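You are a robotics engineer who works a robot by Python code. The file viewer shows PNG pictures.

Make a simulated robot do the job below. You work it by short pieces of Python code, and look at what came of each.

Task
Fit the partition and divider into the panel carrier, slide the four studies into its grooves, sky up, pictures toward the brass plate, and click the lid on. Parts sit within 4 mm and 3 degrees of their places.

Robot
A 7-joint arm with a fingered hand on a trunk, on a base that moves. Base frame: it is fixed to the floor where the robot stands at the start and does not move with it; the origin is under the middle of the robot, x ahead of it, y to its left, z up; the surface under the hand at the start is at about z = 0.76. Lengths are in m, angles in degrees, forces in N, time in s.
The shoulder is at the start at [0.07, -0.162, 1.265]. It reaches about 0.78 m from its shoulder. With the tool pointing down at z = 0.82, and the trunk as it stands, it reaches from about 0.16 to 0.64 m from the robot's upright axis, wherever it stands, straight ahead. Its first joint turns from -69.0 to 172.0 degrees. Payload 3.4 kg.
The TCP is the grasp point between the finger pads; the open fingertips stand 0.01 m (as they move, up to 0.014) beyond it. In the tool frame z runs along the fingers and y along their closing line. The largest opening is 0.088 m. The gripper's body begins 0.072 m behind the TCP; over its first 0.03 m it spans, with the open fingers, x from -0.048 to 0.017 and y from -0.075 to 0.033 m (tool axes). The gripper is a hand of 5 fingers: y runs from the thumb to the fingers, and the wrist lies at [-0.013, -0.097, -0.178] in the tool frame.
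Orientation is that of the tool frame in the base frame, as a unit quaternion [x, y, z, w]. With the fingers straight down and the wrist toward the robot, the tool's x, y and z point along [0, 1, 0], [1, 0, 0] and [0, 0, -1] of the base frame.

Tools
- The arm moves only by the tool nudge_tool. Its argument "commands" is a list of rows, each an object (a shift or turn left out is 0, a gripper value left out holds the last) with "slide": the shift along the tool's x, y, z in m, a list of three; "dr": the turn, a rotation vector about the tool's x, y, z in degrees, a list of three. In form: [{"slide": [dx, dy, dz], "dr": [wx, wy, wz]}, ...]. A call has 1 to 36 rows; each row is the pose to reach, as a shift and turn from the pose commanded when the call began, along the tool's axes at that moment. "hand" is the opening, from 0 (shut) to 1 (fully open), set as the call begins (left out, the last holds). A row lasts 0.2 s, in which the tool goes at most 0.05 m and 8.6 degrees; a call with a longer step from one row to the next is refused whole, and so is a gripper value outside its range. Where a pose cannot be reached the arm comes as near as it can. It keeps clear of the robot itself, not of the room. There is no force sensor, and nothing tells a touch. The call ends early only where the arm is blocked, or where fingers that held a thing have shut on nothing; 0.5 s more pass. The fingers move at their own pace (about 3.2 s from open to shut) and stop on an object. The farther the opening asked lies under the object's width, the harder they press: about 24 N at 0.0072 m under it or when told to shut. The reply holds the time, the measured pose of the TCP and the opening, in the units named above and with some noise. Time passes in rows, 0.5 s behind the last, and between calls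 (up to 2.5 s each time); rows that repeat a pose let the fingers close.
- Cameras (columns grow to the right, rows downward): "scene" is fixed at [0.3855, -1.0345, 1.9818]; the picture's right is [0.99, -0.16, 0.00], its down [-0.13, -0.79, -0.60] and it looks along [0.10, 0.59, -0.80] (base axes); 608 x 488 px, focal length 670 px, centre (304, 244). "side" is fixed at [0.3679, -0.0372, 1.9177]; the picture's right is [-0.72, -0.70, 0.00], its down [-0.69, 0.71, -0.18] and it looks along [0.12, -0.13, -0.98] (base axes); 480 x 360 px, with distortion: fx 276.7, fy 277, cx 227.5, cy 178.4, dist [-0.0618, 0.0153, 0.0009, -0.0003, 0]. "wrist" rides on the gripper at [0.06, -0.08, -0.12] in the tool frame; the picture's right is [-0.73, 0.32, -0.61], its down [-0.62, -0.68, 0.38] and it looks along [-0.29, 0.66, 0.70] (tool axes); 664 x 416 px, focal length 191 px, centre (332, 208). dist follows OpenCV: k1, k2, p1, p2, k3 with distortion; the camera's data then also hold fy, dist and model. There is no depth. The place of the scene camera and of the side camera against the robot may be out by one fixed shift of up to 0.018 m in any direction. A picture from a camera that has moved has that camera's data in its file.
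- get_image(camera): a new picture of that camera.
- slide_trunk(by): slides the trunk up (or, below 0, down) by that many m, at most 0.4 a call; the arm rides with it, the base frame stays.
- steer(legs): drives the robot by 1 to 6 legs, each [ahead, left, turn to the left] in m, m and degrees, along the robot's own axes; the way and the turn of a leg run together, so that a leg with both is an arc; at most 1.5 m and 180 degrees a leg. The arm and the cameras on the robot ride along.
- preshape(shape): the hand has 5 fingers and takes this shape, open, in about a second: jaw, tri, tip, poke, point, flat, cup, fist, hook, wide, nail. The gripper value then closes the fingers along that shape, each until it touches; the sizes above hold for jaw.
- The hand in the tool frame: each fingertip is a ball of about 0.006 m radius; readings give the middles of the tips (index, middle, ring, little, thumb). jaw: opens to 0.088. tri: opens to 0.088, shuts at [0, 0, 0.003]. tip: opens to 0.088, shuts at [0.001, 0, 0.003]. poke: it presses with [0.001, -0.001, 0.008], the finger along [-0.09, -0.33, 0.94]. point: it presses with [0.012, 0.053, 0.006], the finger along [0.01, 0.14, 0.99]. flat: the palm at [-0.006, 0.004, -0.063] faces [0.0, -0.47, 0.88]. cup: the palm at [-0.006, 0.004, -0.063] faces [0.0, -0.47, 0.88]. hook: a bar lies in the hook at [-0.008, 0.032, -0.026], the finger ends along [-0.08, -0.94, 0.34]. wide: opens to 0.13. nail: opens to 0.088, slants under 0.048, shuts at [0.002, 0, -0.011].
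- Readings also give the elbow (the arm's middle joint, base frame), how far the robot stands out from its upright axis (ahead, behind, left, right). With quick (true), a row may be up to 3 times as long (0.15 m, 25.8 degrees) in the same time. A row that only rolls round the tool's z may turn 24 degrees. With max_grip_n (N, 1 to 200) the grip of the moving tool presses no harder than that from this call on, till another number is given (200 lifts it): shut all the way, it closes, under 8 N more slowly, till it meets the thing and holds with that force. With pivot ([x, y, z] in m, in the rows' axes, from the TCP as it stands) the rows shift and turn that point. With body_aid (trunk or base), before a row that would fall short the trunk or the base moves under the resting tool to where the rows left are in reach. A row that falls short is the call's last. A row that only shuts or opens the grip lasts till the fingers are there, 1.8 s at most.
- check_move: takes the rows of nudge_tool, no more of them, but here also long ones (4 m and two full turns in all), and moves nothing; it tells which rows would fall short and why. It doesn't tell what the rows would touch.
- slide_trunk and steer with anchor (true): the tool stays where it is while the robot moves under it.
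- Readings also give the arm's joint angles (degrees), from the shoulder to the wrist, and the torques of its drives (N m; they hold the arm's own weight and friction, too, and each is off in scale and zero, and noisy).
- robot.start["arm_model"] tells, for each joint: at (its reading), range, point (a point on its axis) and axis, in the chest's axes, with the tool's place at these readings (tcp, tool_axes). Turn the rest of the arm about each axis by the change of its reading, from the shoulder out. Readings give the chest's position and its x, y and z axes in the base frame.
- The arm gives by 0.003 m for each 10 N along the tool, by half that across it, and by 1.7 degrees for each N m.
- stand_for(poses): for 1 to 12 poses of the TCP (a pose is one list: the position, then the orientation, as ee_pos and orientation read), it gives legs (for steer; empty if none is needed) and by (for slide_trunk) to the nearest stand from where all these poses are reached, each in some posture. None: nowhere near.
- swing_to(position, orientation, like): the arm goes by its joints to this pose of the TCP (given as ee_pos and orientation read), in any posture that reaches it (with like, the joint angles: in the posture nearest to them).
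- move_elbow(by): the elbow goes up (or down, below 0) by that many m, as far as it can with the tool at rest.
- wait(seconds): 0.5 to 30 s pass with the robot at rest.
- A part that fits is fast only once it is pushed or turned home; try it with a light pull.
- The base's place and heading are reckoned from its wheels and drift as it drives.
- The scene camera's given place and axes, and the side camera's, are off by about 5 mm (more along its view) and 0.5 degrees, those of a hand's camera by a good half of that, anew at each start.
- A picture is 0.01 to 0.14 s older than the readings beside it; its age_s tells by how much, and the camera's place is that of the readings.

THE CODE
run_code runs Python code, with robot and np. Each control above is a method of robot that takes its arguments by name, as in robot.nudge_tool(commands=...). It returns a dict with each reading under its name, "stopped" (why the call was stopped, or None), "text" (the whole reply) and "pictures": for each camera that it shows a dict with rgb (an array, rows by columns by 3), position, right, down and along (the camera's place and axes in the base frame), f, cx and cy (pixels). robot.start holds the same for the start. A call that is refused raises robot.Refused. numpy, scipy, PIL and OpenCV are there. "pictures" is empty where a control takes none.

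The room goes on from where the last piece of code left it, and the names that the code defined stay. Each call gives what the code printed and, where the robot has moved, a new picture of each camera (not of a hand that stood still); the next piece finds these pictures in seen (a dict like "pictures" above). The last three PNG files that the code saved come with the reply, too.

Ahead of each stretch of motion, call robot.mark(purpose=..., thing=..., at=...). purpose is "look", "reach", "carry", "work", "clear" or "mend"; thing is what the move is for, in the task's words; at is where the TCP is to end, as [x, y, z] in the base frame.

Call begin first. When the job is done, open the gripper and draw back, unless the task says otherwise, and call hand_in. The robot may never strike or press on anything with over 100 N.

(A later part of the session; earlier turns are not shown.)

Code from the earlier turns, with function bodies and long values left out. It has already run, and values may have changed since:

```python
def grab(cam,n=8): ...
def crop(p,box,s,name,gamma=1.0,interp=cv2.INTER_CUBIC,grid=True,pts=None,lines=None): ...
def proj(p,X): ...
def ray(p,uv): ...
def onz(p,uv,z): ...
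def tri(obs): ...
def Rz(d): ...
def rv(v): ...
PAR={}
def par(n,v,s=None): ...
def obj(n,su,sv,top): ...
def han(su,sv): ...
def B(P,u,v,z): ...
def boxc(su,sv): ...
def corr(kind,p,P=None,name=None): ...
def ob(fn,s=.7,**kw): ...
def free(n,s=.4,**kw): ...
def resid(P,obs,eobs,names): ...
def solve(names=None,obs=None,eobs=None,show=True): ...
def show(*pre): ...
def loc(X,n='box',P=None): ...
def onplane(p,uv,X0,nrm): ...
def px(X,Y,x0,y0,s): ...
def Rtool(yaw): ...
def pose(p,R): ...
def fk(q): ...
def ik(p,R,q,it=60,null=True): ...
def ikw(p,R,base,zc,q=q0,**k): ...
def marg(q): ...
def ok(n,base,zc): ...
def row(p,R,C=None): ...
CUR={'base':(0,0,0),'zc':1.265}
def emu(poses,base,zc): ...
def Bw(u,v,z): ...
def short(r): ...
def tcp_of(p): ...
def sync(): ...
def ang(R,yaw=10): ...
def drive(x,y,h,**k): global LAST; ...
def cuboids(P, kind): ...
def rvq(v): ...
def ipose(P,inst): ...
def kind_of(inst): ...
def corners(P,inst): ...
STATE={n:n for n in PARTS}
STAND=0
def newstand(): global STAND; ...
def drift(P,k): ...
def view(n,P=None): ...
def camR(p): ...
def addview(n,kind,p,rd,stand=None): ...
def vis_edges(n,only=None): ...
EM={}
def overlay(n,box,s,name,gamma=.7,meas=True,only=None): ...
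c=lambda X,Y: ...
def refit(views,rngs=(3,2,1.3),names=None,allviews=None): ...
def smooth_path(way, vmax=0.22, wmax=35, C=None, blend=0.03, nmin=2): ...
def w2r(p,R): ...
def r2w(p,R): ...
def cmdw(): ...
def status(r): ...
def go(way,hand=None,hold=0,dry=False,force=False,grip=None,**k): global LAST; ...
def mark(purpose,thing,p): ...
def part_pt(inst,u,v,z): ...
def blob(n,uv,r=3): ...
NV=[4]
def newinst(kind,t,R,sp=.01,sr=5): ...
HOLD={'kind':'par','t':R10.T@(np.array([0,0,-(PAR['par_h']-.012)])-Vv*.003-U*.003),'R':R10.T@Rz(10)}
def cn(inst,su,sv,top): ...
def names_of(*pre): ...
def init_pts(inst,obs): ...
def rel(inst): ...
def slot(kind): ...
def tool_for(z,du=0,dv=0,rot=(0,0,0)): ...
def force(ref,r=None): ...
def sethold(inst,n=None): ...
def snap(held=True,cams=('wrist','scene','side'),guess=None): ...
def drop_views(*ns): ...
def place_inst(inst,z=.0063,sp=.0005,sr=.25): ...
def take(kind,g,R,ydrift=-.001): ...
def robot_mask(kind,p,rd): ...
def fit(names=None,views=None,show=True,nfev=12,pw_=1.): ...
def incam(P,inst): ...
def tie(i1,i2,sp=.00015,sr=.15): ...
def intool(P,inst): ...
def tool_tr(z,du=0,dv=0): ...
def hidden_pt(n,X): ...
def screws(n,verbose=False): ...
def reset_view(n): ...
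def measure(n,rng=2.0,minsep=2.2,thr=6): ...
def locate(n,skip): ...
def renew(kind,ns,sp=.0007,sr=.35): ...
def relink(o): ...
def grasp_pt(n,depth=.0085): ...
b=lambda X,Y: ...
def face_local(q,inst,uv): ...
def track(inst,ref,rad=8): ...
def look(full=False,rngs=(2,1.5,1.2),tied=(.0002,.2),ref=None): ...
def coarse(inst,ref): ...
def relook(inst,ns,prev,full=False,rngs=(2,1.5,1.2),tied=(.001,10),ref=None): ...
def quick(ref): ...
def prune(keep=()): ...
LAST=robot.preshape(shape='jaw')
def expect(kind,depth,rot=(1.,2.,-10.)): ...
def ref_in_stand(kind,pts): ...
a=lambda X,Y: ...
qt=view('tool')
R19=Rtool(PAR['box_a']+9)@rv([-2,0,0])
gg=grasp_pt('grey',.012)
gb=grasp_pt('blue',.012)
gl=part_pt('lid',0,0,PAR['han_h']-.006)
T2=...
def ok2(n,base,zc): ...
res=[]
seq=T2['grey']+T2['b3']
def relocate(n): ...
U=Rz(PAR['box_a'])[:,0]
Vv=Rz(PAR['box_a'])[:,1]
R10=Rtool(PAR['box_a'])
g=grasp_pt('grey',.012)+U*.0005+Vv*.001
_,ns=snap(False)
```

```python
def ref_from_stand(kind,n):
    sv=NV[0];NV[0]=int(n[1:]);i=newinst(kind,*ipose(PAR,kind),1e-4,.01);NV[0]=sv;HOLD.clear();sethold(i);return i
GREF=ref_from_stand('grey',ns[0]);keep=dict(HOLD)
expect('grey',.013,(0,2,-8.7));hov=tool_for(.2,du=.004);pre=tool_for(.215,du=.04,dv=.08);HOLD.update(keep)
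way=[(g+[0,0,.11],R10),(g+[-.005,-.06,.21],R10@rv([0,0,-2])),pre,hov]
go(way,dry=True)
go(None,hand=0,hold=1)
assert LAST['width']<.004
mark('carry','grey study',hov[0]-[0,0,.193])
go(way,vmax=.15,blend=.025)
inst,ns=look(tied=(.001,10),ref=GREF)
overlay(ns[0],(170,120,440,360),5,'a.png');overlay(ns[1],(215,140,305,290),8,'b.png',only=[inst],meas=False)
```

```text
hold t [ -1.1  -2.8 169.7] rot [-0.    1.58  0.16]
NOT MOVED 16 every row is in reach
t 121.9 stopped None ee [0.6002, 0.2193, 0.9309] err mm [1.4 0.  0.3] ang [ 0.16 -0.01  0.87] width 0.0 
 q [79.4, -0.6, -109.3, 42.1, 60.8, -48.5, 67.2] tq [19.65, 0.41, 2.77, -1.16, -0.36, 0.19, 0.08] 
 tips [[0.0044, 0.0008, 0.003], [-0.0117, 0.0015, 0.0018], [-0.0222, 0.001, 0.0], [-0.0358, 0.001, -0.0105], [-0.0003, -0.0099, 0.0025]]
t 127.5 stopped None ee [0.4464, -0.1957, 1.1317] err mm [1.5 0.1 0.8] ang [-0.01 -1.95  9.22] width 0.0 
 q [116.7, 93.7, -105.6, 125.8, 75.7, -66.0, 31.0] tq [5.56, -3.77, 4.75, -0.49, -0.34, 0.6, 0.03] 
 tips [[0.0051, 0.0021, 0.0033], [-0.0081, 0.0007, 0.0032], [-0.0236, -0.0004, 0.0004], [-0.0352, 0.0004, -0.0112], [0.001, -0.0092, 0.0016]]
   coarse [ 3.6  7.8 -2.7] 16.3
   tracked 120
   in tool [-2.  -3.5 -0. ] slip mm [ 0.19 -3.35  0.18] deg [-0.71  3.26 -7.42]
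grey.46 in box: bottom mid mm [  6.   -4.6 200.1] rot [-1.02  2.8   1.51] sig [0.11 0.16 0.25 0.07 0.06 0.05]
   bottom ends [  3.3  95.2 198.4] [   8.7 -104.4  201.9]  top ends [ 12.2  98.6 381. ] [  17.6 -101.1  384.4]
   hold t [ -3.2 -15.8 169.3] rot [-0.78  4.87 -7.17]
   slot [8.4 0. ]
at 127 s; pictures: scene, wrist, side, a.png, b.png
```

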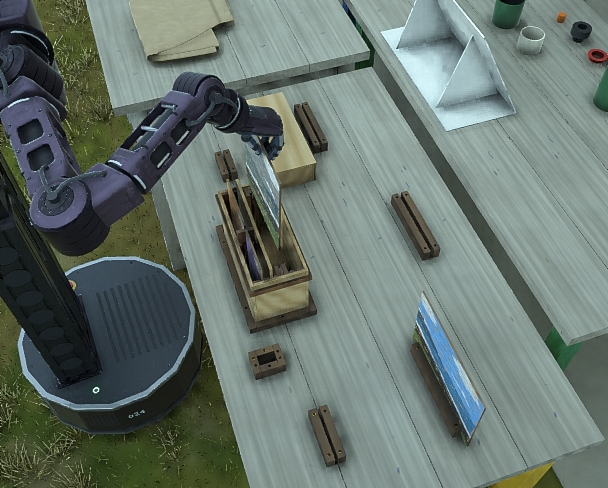

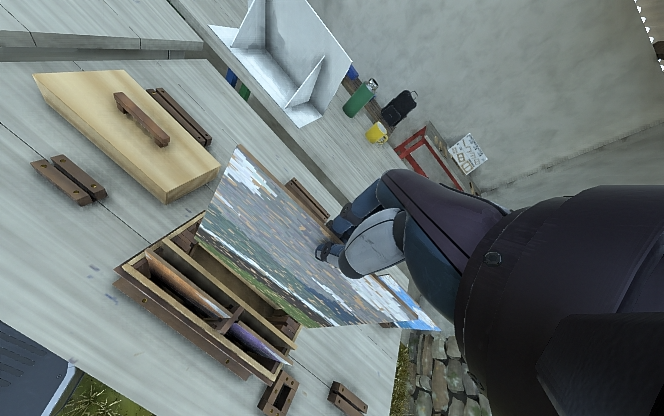

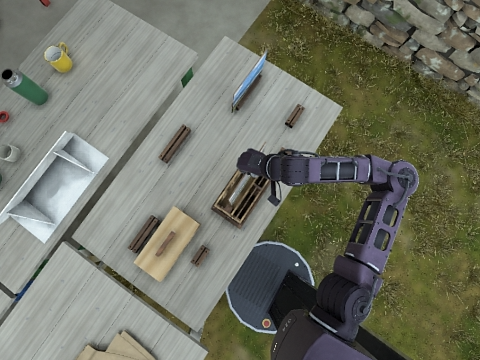

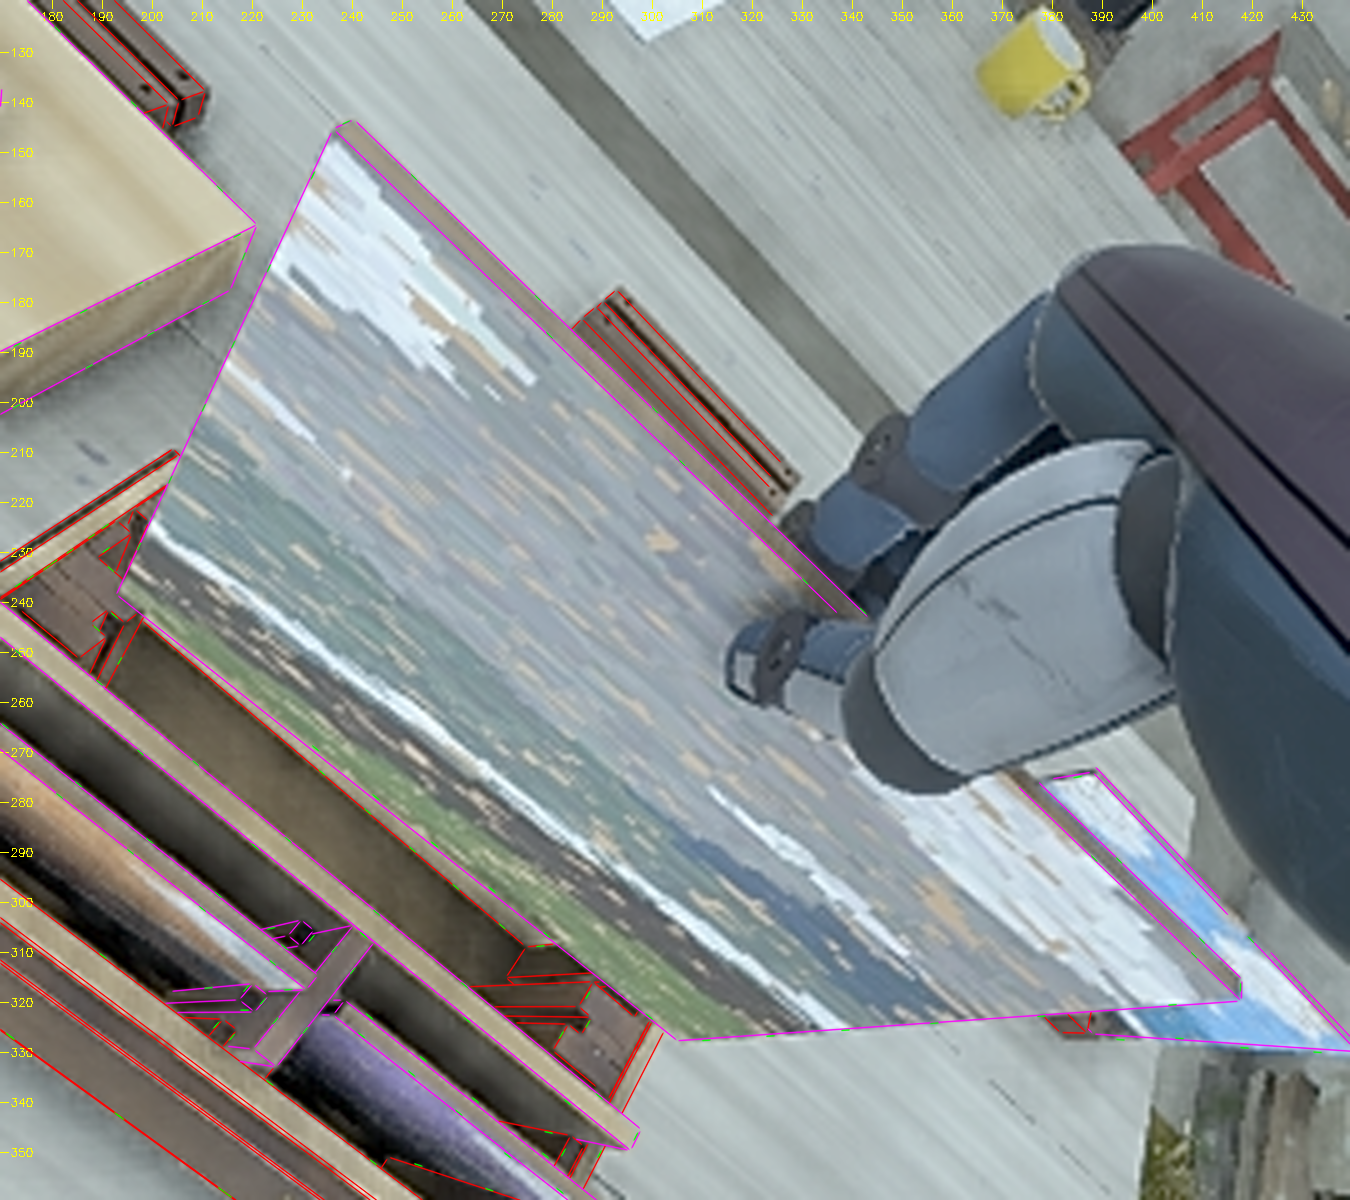

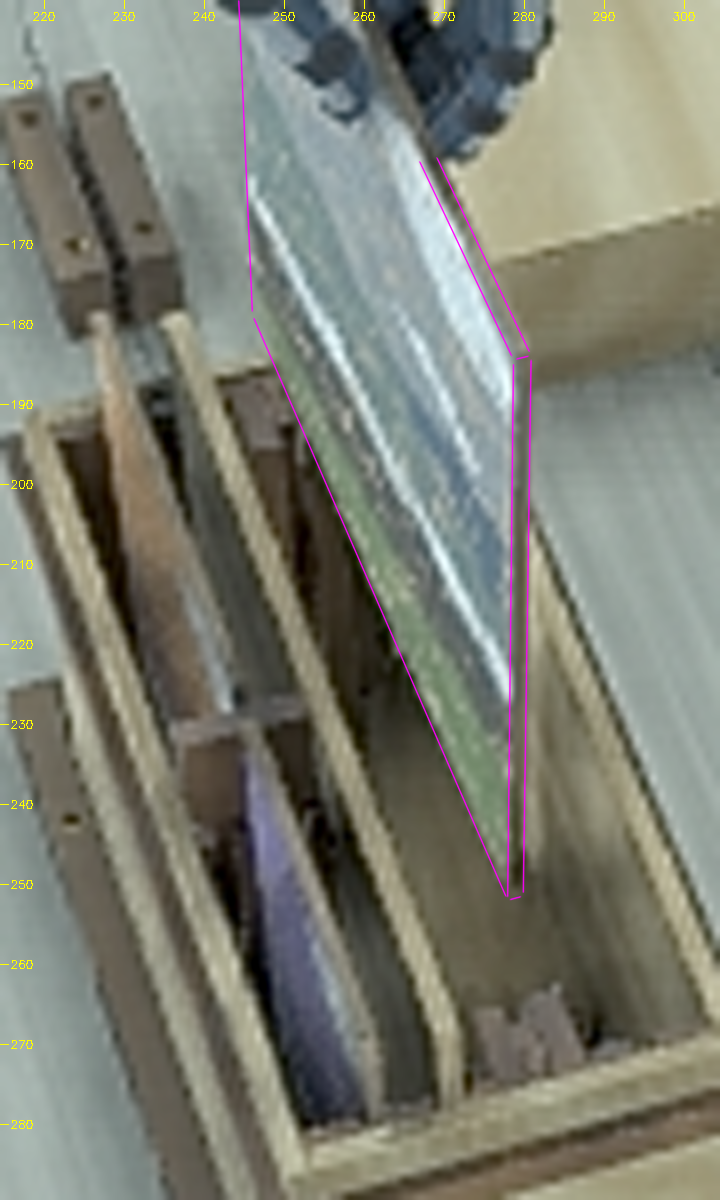

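```python
import inspect
mark('carry','grey study',tool_for(.007)[0])
go([tool_for(.18),tool_for(.153)],vmax=.05,wmax=8,blend=.003)
inst,ns=look(tied=(.001,10),ref=GREF)
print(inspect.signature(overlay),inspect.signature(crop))
```

```text
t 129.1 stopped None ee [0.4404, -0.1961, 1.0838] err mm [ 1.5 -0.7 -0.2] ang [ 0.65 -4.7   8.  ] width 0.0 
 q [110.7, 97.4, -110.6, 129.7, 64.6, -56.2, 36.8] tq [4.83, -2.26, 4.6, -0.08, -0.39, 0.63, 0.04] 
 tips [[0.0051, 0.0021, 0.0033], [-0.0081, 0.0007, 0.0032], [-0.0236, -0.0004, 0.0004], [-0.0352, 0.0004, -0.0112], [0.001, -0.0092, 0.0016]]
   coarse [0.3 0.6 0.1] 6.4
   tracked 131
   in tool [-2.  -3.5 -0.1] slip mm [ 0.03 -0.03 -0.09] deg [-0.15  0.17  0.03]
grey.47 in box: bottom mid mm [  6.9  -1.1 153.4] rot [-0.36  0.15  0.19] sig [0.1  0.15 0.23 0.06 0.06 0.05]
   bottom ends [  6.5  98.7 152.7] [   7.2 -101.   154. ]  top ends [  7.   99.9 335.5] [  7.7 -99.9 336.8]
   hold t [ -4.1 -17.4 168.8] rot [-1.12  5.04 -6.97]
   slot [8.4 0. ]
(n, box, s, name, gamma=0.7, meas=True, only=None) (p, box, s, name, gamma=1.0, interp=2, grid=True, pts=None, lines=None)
at 129 s; pictures: scene, wrist, side
```

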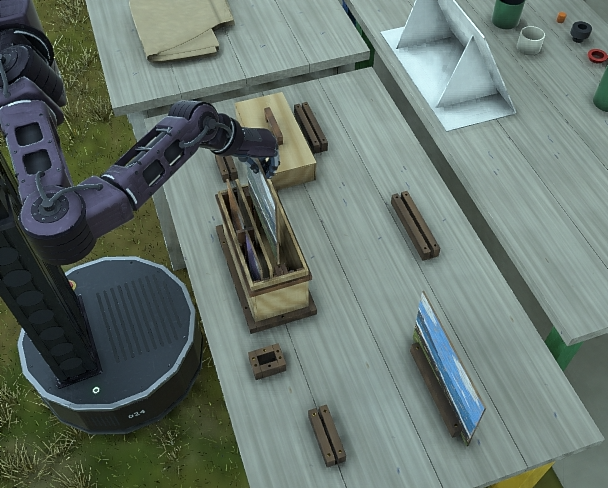

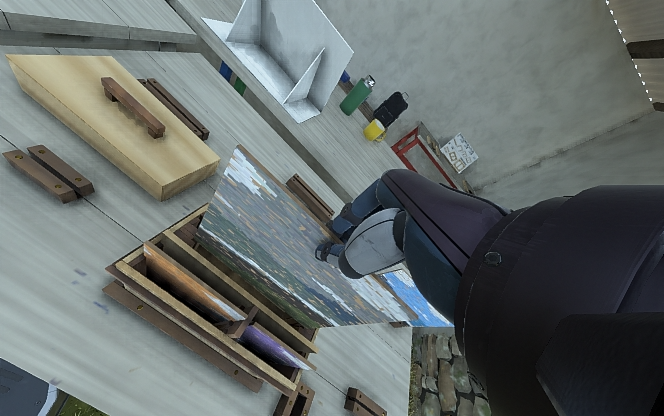

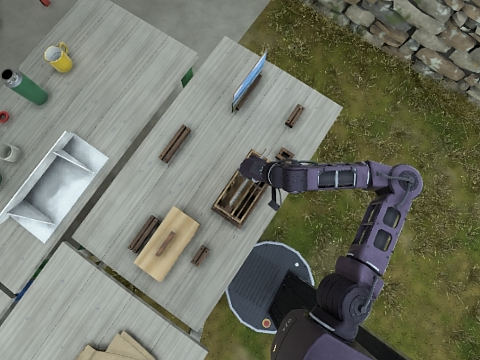

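```python
go([tool_for(.151)],vmax=.02,wmax=4)
inst,ns=quick(GREF)
overlay(ns[0],(150,170,270,290),7,'/tmp/a.png')
overlay(ns[0],(270,280,370,380),8,'/tmp/b.png')
overlay(ns[1],(205,140,325,320),5,'/tmp/c.png')
```

```text
t 129.8 stopped None ee [0.4388, -0.1954, 1.0837] err mm [-1.1 -0.2  2. ] ang [ 1.21 -4.83  7.43] width 0.0 
 q [110.4, 97.5, -111.0, 129.8, 63.9, -55.4, 37.9] tq [4.62, -2.24, 4.81, -0.19, -0.34, 0.63, -0.02] 
 tips [[0.0051, 0.0021, 0.0033], [-0.0081, 0.0007, 0.0032], [-0.0236, -0.0004, 0.0004], [-0.0352, 0.0004, -0.0112], [0.001, -0.0092, 0.0016]]
grey.48 t 129.8 in hand [-1.1  4.9 -7.3] [-2.  -3.5 -0.2] ends [  8.4 101.3 151.4] [  7.3 -98.5 151. ] w 0.0 [ 5.1  2.1  3.3 -8.1  0.7  3.2  1.  -9.2  1.6]
at 130 s; pictures: scene, wrist, side, a.png, b.png, c.png
```

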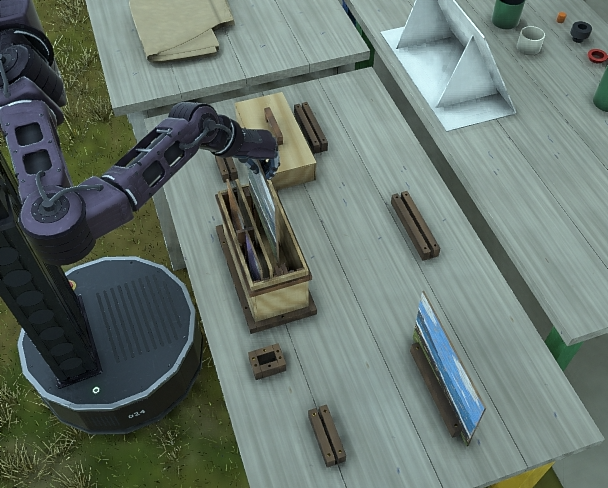

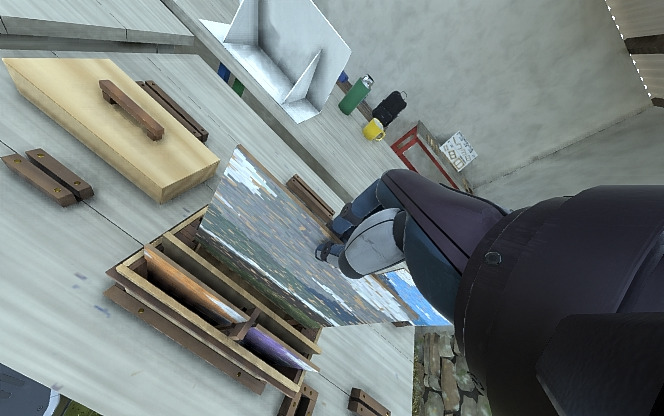

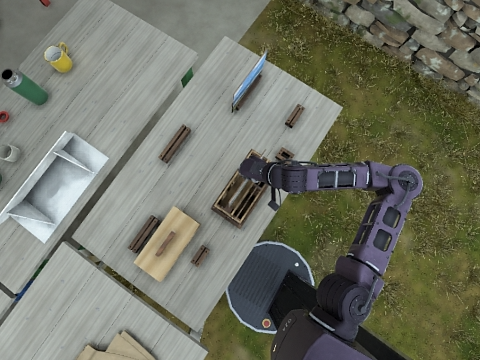

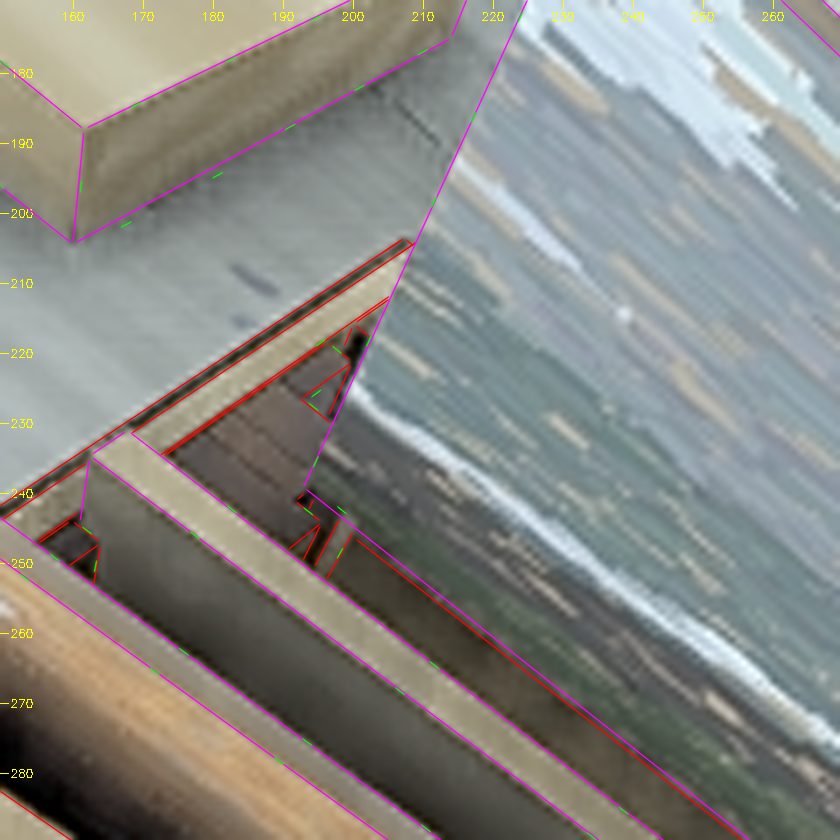

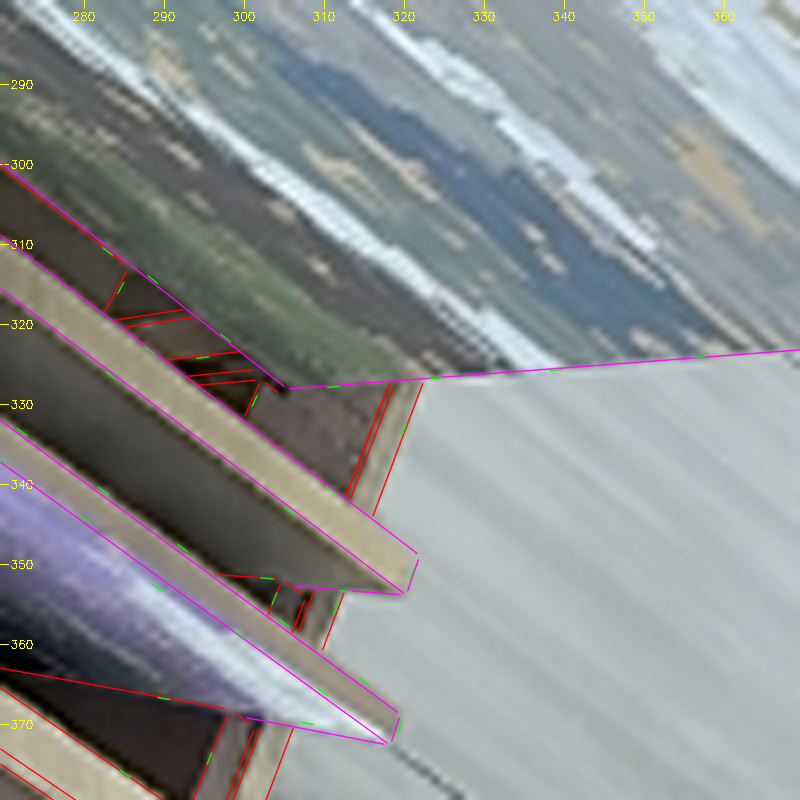

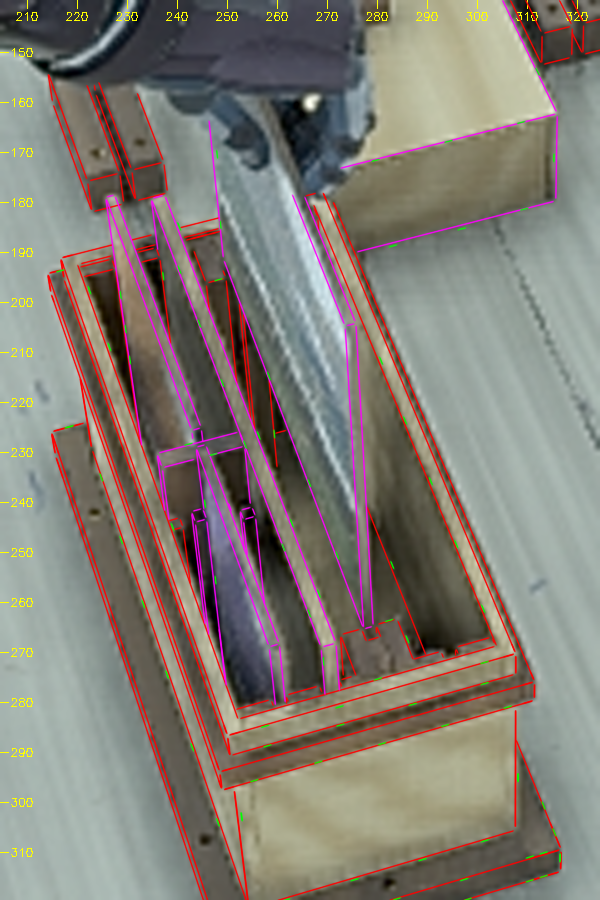

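```python
go([tool_tr(.1485)],vmax=.02,wmax=4)
inst,ns=quick(GREF);R0=LAST
```

```text
t 130.8 stopped None ee [0.4403, -0.1967, 1.0778] err mm [-0.4 -0.3 -1.1] ang [ 1.13 -4.74  7.43] width 0.0 
 q [110.0, 97.5, -111.3, 129.3, 63.6, -54.7, 37.6] tq [4.59, -2.0, 4.96, -0.17, -0.23, 0.65, 0.0] 
 tips [[0.0051, 0.0021, 0.0033], [-0.0081, 0.0007, 0.0032], [-0.0236, -0.0004, 0.0004], [-0.0352, 0.0004, -0.0112], [0.001, -0.0092, 0.0016]]
grey.49 t 130.8 in hand [-1.3  4.7 -7.4] [-1.9 -3.4  0. ] ends [ 10.   98.8 147.9] [   8.5 -101.   148.2] w 0.0 [ 5.1  2.1  3.3 -8.1  0.7  3.2  1.  -9.2  1.6]
at 131 s; pictures: scene, wrist, side
```

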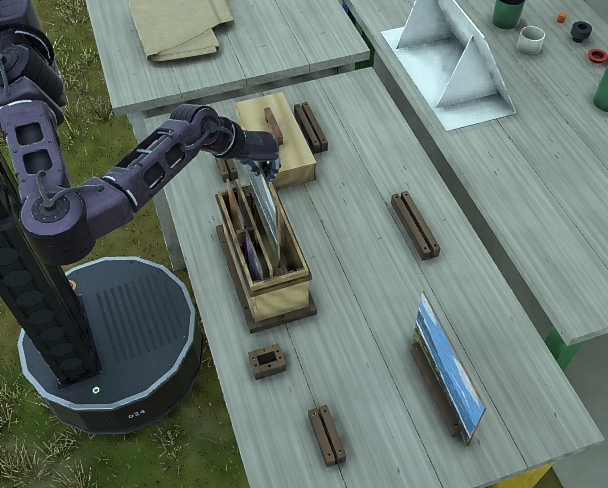

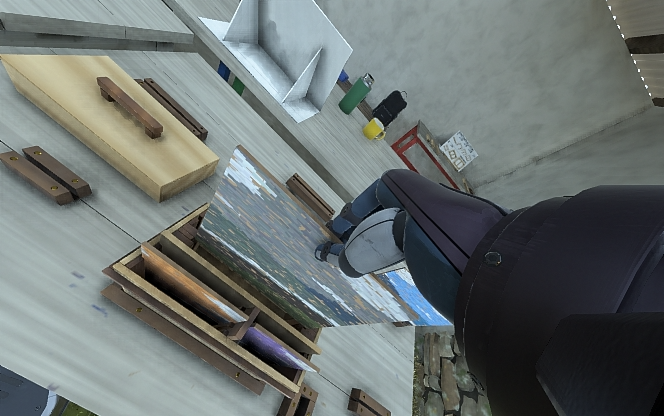

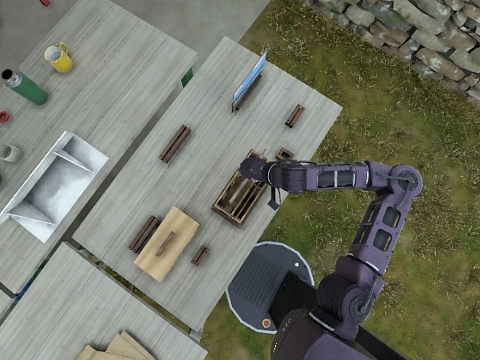

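```python
def tool_try(z,du=0,dv=0,yaw=0):
    u,v=slot(HOLD['kind']);R=Rz(yaw)@cmdw()[1];return B(PAR,u+du,v+dv,z)-R@HOLD['t'],R
go([tool_try(.1478,.0002,-.0004,.35),tool_try(.1425,.0002,-.0004,.35)],vmax=.012,wmax=3,blend=0)
force(R0)
inst,ns=quick(GREF)
```

```text
t 132.0 stopped None ee [0.4404, -0.196, 1.0736] err mm [ 0.6 -0.1  0.2] ang [ 1.28 -4.91  7.91] width 0.0 
 q [109.2, 97.5, -111.9, 129.2, 62.9, -53.5, 37.6] tq [4.78, -2.93, 4.68, -0.14, -0.39, 0.65, 0.01] 
 tips [[0.0051, 0.0021, 0.0033], [-0.0081, 0.0007, 0.0032], [-0.0236, -0.0004, 0.0004], [-0.0352, 0.0004, -0.0112], [0.001, -0.0092, 0.0016]]
   force on hand (chest axes) [-3.3 -1.3  1.9]
grey.50 t 132.0 in hand [-1.2  4.7 -7.4] [-2.1 -3.4  0.2] ends [  9.1 100.  142.8] [  9.1 -99.7 142.5] w 0.0 [ 5.1  2.1  3.3 -8.1  0.7  3.2  1.  -9.2  1.6]
at 132 s; pictures: scene, wrist, side
```

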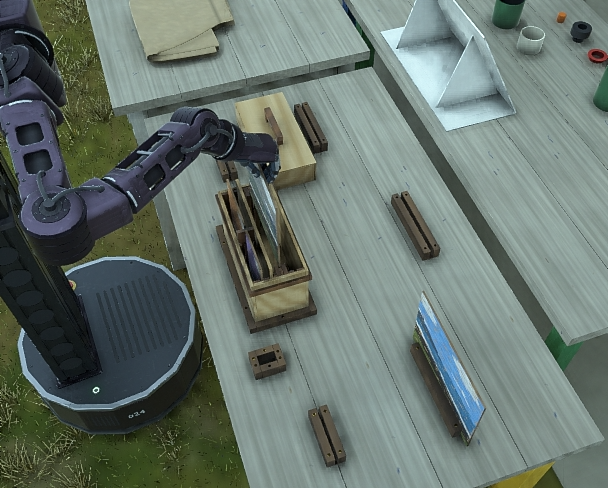

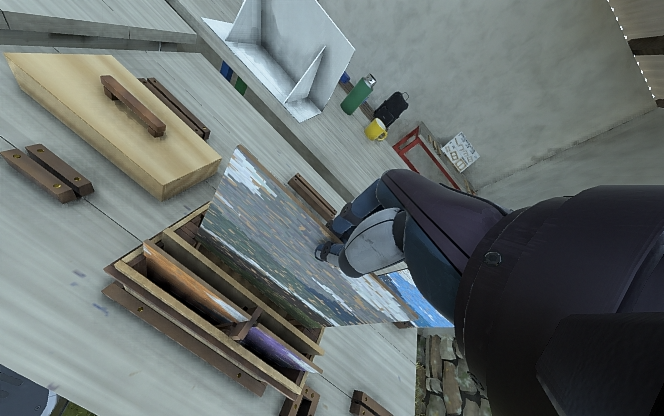

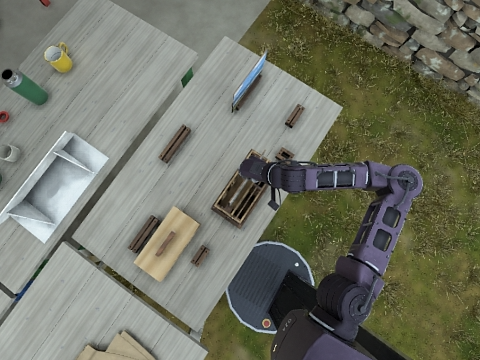

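```python
print({k:round(PAR[k]*1e3,1) for k in ('c_g1','c_g2','c_g3','c_g4','par_t','grey_h','blue_h')})
rel(inst)
go([tool_for(.125),tool_for(.008)],vmax=.06,wmax=5,blend=0)
force(R0)
inst,ns=look(tied=(.001,.5))
overlay(ns[0],(170,130,420,340),4,'/tmp/a.png')
overlay(ns[1],(205,170,325,320),6,'/tmp/c.png')
```

```text
{'c_g1': -34.3, 'c_g2': -13.9, 'c_g3': 8.4, 'c_g4': 34.2, 'par_t': 5.8, 'grey_h': 182.8, 'blue_h': 181.7}
grey.50 in box: bottom mid mm [  9.1   0.1 142.6] rot [ 0.07 -0.24 -0.01] sig [0.11 0.15 0.22 0.07 0.06 0.05]
   bottom ends [  9.1 100.  142.8] [  9.1 -99.7 142.5]  top ends [  8.3  99.8 325.5] [  8.3 -99.9 325.3]
t 135.2 stopped None ee [0.4412, -0.1957, 0.9381] err mm [ 1.4  0.1 -0.7] ang [ 1.28 -4.91  7.91] width 0.0 
 q [92.4, 87.9, -127.7, 120.1, 25.3, -31.4, 68.3] tq [6.28, -0.42, 4.37, 0.19, -0.45, 0.3, 0.08] 
 tips [[0.0051, 0.0021, 0.0033], [-0.0081, 0.0007, 0.0032], [-0.0236, -0.0004, 0.0004], [-0.0352, 0.0004, -0.0112], [0.001, -0.0092, 0.0016]]
   force on hand (chest axes) [ 5.8  2.1 -7.4]
   in tool [-1.7 -3.3  0.3] slip mm [0.34 0.07 0.1 ] deg [ 0.04  0.22 -0.01]
grey.51 in box: bottom mid mm [8.9 0.9 7.1] rot [ 0.12  0.11 -0.03] sig [1.39 0.59 0.32 0.31 0.46 0.29]
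   bottom ends [  8.9 100.8   7.3] [  8.8 -99.    6.9]  top ends [  9.3 100.4 190.1] [  9.2 -99.3 189.7]
   hold t [ -2.6 -15.8 169.9] rot [-0.96  4.9  -7.36]
   slot [8.4 0. ]
at 135 s; pictures: scene, wrist, side, a.png, c.png
```

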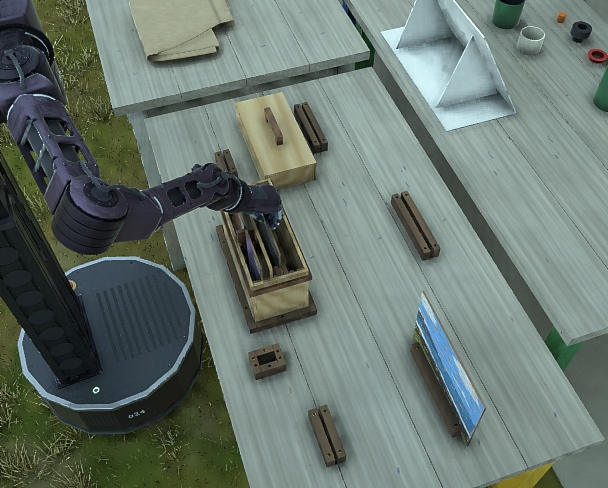

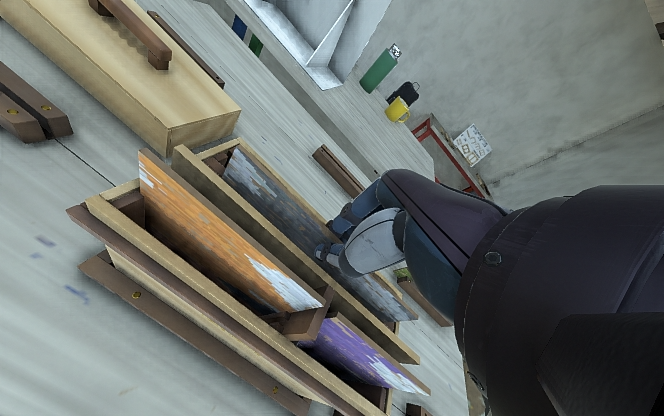

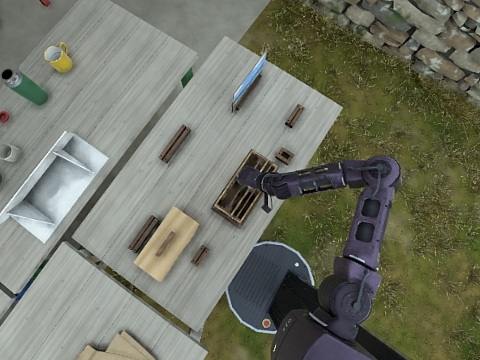

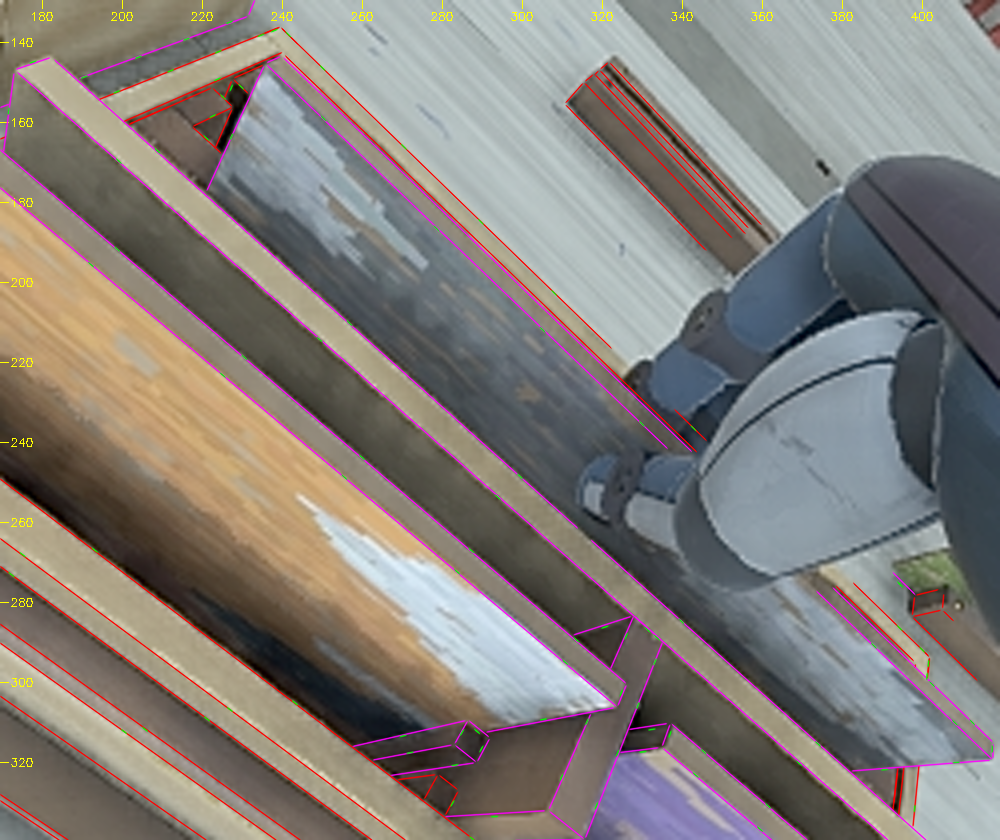

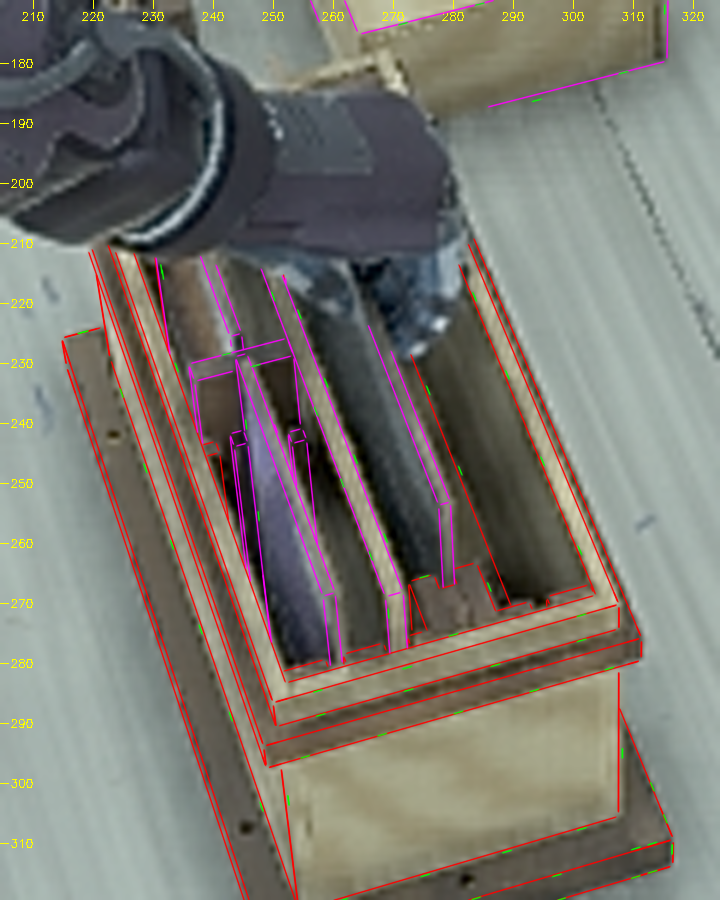

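```python
p,R=cmdw()
p1=p+np.array([0,0,-.001])
go([(p1,R)],vmax=.02)
up=p1+U*.0015+np.array([0,0,.06])
mark('clear','grey study',up)
go([(p1+U*.0015,R)],hand=.15,vmax=.004,hold=1)
HOLD.clear()
go([(up,R)],vmax=.12)
place_inst(newinst('grey',*ipose(PAR,inst)),.0065,.001,.35);prune()
_,ns=snap(False);locate(ns[0],None)
print(STATE)
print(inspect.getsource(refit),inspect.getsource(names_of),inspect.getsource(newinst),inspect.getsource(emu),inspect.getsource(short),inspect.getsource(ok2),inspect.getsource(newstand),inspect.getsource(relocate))
```

```text
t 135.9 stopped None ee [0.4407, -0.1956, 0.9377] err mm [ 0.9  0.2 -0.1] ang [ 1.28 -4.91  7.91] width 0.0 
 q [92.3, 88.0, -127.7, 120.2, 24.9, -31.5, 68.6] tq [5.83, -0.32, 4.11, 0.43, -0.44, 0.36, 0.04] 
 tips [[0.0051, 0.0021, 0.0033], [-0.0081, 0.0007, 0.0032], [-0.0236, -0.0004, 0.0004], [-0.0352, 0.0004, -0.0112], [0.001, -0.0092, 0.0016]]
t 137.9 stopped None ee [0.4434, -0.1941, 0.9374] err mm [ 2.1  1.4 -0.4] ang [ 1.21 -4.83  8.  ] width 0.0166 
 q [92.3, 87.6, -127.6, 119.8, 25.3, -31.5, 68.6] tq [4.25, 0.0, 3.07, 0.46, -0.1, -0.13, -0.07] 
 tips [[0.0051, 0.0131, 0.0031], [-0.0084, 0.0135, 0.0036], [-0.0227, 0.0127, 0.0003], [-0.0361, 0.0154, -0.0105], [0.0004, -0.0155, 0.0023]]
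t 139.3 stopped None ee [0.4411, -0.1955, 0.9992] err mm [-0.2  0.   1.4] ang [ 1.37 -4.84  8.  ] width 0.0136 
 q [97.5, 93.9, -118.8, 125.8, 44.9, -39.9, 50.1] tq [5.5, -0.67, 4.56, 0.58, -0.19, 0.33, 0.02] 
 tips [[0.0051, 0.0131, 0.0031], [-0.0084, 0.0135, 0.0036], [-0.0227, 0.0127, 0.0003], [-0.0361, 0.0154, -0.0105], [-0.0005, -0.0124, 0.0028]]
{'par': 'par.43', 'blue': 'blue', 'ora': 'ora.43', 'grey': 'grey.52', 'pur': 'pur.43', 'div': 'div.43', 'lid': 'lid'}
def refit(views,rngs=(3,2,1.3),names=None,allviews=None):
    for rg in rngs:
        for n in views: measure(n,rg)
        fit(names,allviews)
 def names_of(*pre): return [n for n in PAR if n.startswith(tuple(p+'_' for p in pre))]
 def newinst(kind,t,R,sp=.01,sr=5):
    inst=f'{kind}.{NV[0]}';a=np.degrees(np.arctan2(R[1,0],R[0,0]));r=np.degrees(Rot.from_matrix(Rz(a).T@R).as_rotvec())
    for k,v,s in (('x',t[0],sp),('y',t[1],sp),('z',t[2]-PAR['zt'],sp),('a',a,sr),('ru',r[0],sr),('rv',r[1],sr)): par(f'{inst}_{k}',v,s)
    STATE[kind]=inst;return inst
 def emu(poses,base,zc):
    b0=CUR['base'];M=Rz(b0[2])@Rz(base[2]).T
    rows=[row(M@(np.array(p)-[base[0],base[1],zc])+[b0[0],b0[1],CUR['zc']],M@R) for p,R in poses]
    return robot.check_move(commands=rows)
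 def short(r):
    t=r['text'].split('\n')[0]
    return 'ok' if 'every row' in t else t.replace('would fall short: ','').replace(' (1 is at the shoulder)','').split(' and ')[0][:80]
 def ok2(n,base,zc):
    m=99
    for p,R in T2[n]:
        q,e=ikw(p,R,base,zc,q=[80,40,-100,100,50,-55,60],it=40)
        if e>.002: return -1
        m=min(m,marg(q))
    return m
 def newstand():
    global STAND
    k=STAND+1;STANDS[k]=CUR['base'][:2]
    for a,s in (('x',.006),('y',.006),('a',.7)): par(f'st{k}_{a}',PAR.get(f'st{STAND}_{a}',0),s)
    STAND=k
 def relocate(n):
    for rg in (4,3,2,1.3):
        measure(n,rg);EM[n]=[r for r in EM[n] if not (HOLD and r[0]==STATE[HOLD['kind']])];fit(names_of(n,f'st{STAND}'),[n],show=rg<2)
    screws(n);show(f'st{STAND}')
at 139 s; pictures: scene, wrist, side
```

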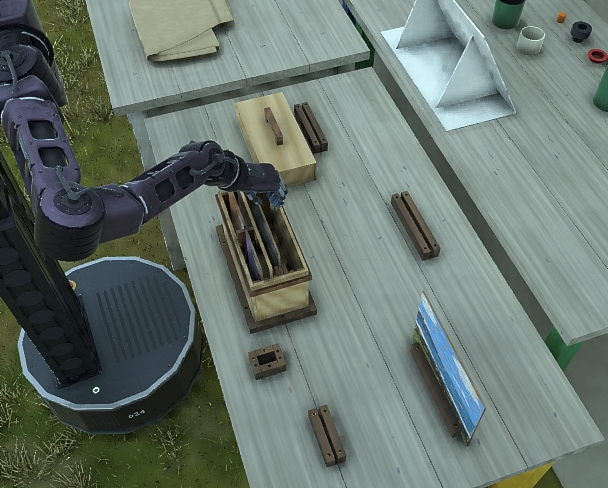

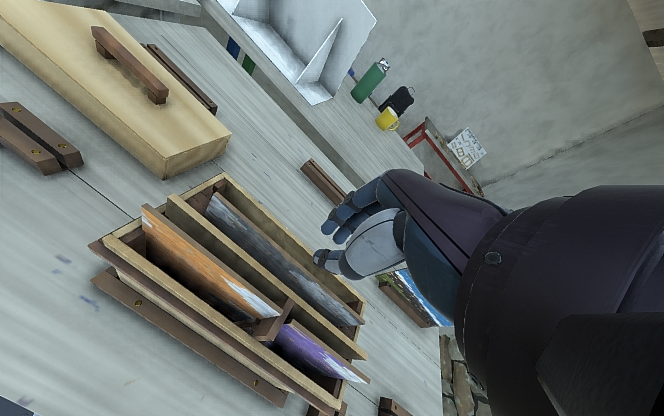

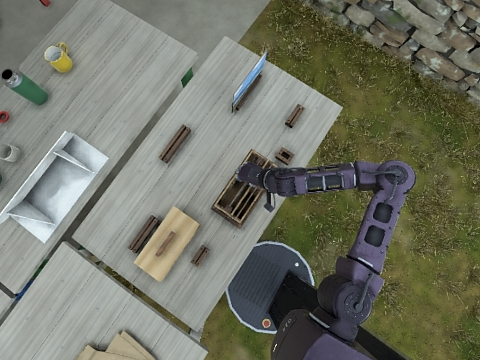

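```python
refit(ns,(2,1.5,1.2),names_of('grey.52',ns[0]),ns);rel('grey.52')
overlay(ns[0],(130,150,400,400),4,'/tmp/a.png')
for k in ('blue','b4','lid','bl'):
    print(k,[(np.round(p,3).tolist(),np.round(ang(R),1).tolist()) for p,R in T2[k]])
print(CUR,LAST['text'])
rel('blue');show('blue')
```

```text
it 2 n 373 med 0.43 out 0.032
it 1 n 368 med 0.42 out 0.027
it 1 n 363 med 0.41 out 0.008
grey.52 in box: bottom mid mm [8.8 2.4 5.4] rot [ 0.01  0.11 -1.04] sig [0.71 0.37 0.54 0.1  0.25 0.12]
   bottom ends [ 10.6 102.2   5.4] [  7.  -97.5   5.4]  top ends [ 11.  102.2 188.2] [  7.3 -97.5 188.1]
blue [([0.731, -0.537, 0.98], [0.0, 0.0, -0.0]), ([0.731, -0.537, 0.93], [0.0, 0.0, -0.0]), ([0.731, -0.537, 1.03], [0.0, 0.0, -0.0])]
b4 [([0.463, -0.198, 1.135], [0.2, -2.0, 9.0]), ([0.463, -0.198, 0.937], [0.2, -2.0, 9.0])]
lid [([0.501, 0.162, 0.897], [0.0, 0.0, -0.0]), ([0.501, 0.162, 0.847], [0.0, 0.0, -0.0]), ([0.501, 0.162, 1.062], [0.0, 0.0, -0.0])]
bl [([0.429, -0.204, 1.06], [0.0, 0.0, -0.0]), ([0.429, -0.204, 0.975], [0.0, 0.0, -0.0])]
{'base': (-0.0431, 0.0238, 15.1), 'zc': 1.2638} t: 139.3
ee_pos: [0.4411, -0.1955, 0.9992]
orientation: [0.587, 0.808, 0.04, 0.018]
width: 0.0136
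shape: jaw
fingertips: [[0.0051, 0.0131, 0.0031], [-0.0084, 0.0135, 0.0036], [-0.0227, 0.0127, 0.0003], [-0.0361, 0.0154, -0.0105], [-0.0005, -0.0124, 0.0028]]
joint angles: [97.5, 93.9, -118.8, 125.8, 44.9, -39.9, 50.1]
joint torques: [5.5, -0.67, 4.56, 0.58, -0.19, 0.33, 0.02]
elbow: [0.1595, -0.4075, 1.2484]
joints allow a turn about the tool's z of: [50.0, -10.0]
trunk travel left (down, up): [-0.75, 0.19]
robot x, y, heading: [-0.0431, 0.0238, 15.1]
stands out: [0.452, 0.261, 0.261, 0.539]
chest position: [-0.0405, 0.0206, 1.2638]
chest axes: [[0.9651, 0.262, 0.0001], [-0.262, 0.9651, 0.0023], [0.0005, -0.0023, 1.0]]
blue in box: bottom mid mm [ 241.1 -379.7    0. ] rot [ 0.   -2.05  0.1 ] sig [0.66 0.7  0.   0.   0.09 0.1 ]
   bottom ends [ 240.9 -259.7    0. ] [ 241.3 -499.7    0. ]  top ends [ 234.4 -259.7  181.5] [ 234.8 -499.7  181.5]
blue_x=0.7322(0.0007) blue_y=-0.5367(0.0007) blue_a=10.0419(0.1002) blue_w=0.2400(0.0007) blue_h=0.1817(0.0006) blue_t=0.0039(0.0001) bluer_x=0.7321(0.0020) bluer_y=-0.5364(0.0020) bluer_a=10.0000(0.1000) bluer_l=0.1793(0.0020) bluer_g=0.0060(0.0010) blue_rv=-2.0489(0.0899)
at 139 s; pictures: a.png
```

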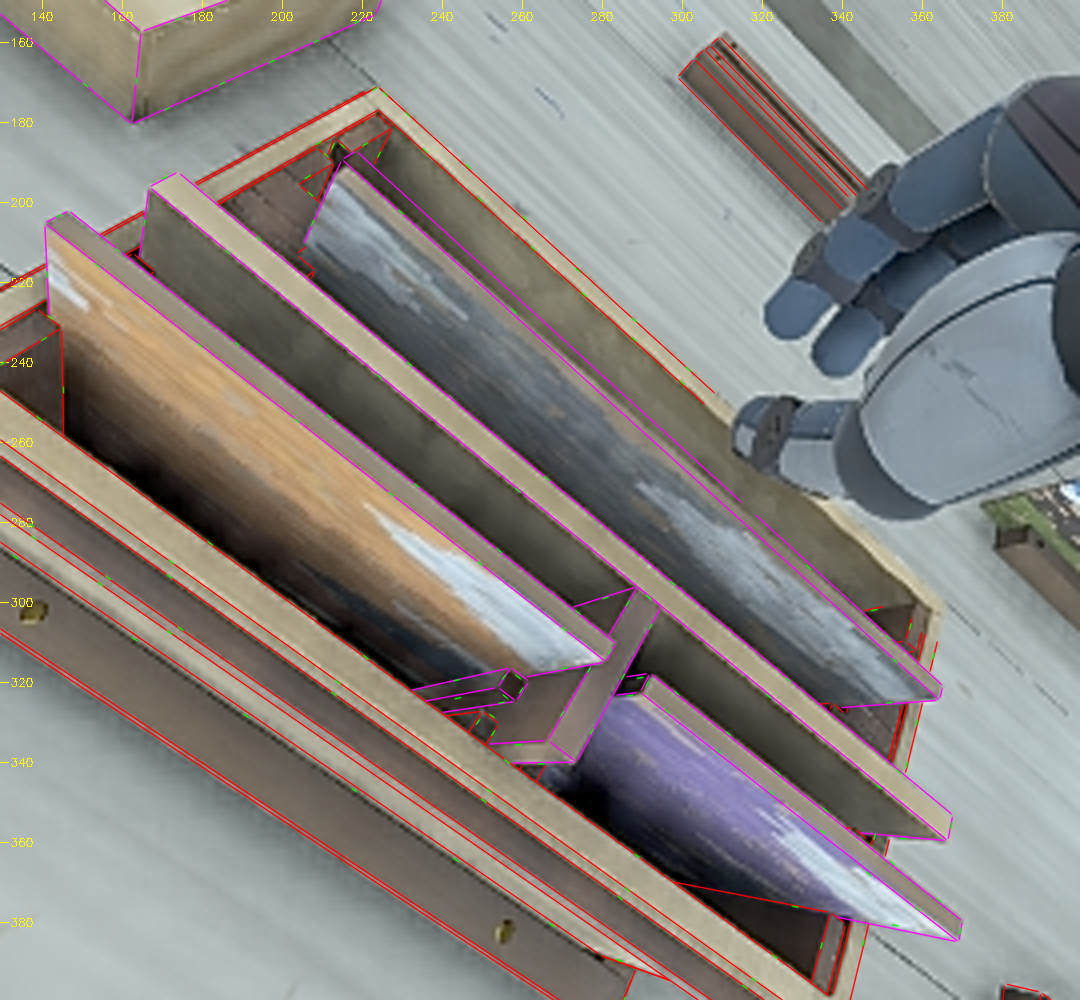

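```python
place_inst('grey.52',.005,.001,.2)
X=B(PAR,.0078,0,.005);PAR['grey.52_x'],PAR['grey.52_y']=X[0],X[1]
refit(ns,(1.2,1.0,1.0),names_of('grey.52',ns[0]),ns);rel('grey.52')
overlay(ns[0],(130,150,400,400),4,'/tmp/a.png')
for base in [(0.04,-0.2,10),(0.06,-0.2,15),(0.08,-0.2,20),(0.04,-.15,0),(0.04,-.15,10),(0.02,-.2,10),(0.0,-.2,10),(0.0,-.25,10),(0.02,-.25,15),(0.04,-.1,0),(0.04,-.1,-10),(0.06,-.1,10)]:
    print(base,[ (k,short(emu(T2[k],base,1.264)),round(float(ok2(k,base,1.264)),1)) for k in ('blue','b4')])
```

```text
it 1 n 368 med 0.4 out 0.011
it 1 n 372 med 0.4 out 0.013
it 1 n 372 med 0.4 out 0.011
grey.52 in box: bottom mid mm [8.2 0.8 3.8] rot [-0.03 -0.05  0.15] sig [0.53 0.34 0.49 0.09 0.17 0.09]
   bottom ends [  8.  100.6   3.7] [  8.5 -99.1   3.8]  top ends [  7.8 100.7 186.5] [  8.3 -99.  186.6]
(0.04, -0.2, 10) [('blue', 'ok', 21.9), ('b4', 'ok', 4.3)]
(0.06, -0.2, 15) [('blue', 'ok', 32.1), ('b4', 'row 1, 2 (row 1: joint 4 at its end; short by 0.133 m', -1.0)]
(0.08, -0.2, 20) [('blue', 'ok', 35.5), ('b4', 'row 1, 2 (row 1: joint 4 at its end; short by 0.145 m', -1.0)]
(0.04, -0.15, 0) [('blue', 'row 1, 2, 3 (row 1: the arm is stretched; short by 0.022 m', -1.0), ('b4', 'ok', 8.0)]
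(0.04, -0.15, 10) [('blue', 'row 1, 2, 3 (row 1: the arm is stretched; short by 0.005 m', -1.0), ('b4', 'ok', 1.5)]
(0.02, -0.2, 10) [('blue', 'row 2 (row 2: the arm is stretched; short by 0.049 m', -1.0), ('b4', 'ok', 7.4)]
(0.0, -0.2, 10) [('blue', 'row 1, 2, 3 (row 1: the arm is stretched; short by 0.02 m', -1.0), ('b4', 'ok', 10.2)]
(0.0, -0.25, 10) [('blue', 'row 1, 2 (row 1: the arm is stretched; short by 0.005 m', -1.0), ('b4', 'ok', 8.2)]
(0.02, -0.25, 15) [('blue', 'ok', 30.7), ('b4', 'ok', 4.1)]
(0.04, -0.1, 0) [('blue', 'row 1, 2, 3 (row 1: the arm is stretched; short by 0.044 m', -1.0), ('b4', 'ok', 6.3)]
(0.04, -0.1, -10) [('blue', 'row 1, 2, 3 (row 1: the arm is stretched; short by 0.067 m', -1.0), ('b4', 'ok', 13.0)]
(0.06, -0.1, 10) [('blue', 'row 1, 2, 3 (row 1: the arm is stretched; short by 0.014 m', -1.0), ('b4', 'row 1, 2 (row 1: joint 4 at its end; short by 0.083 m', -1.0)]
at 139 s; pictures: scene, wrist, side, a.png
```

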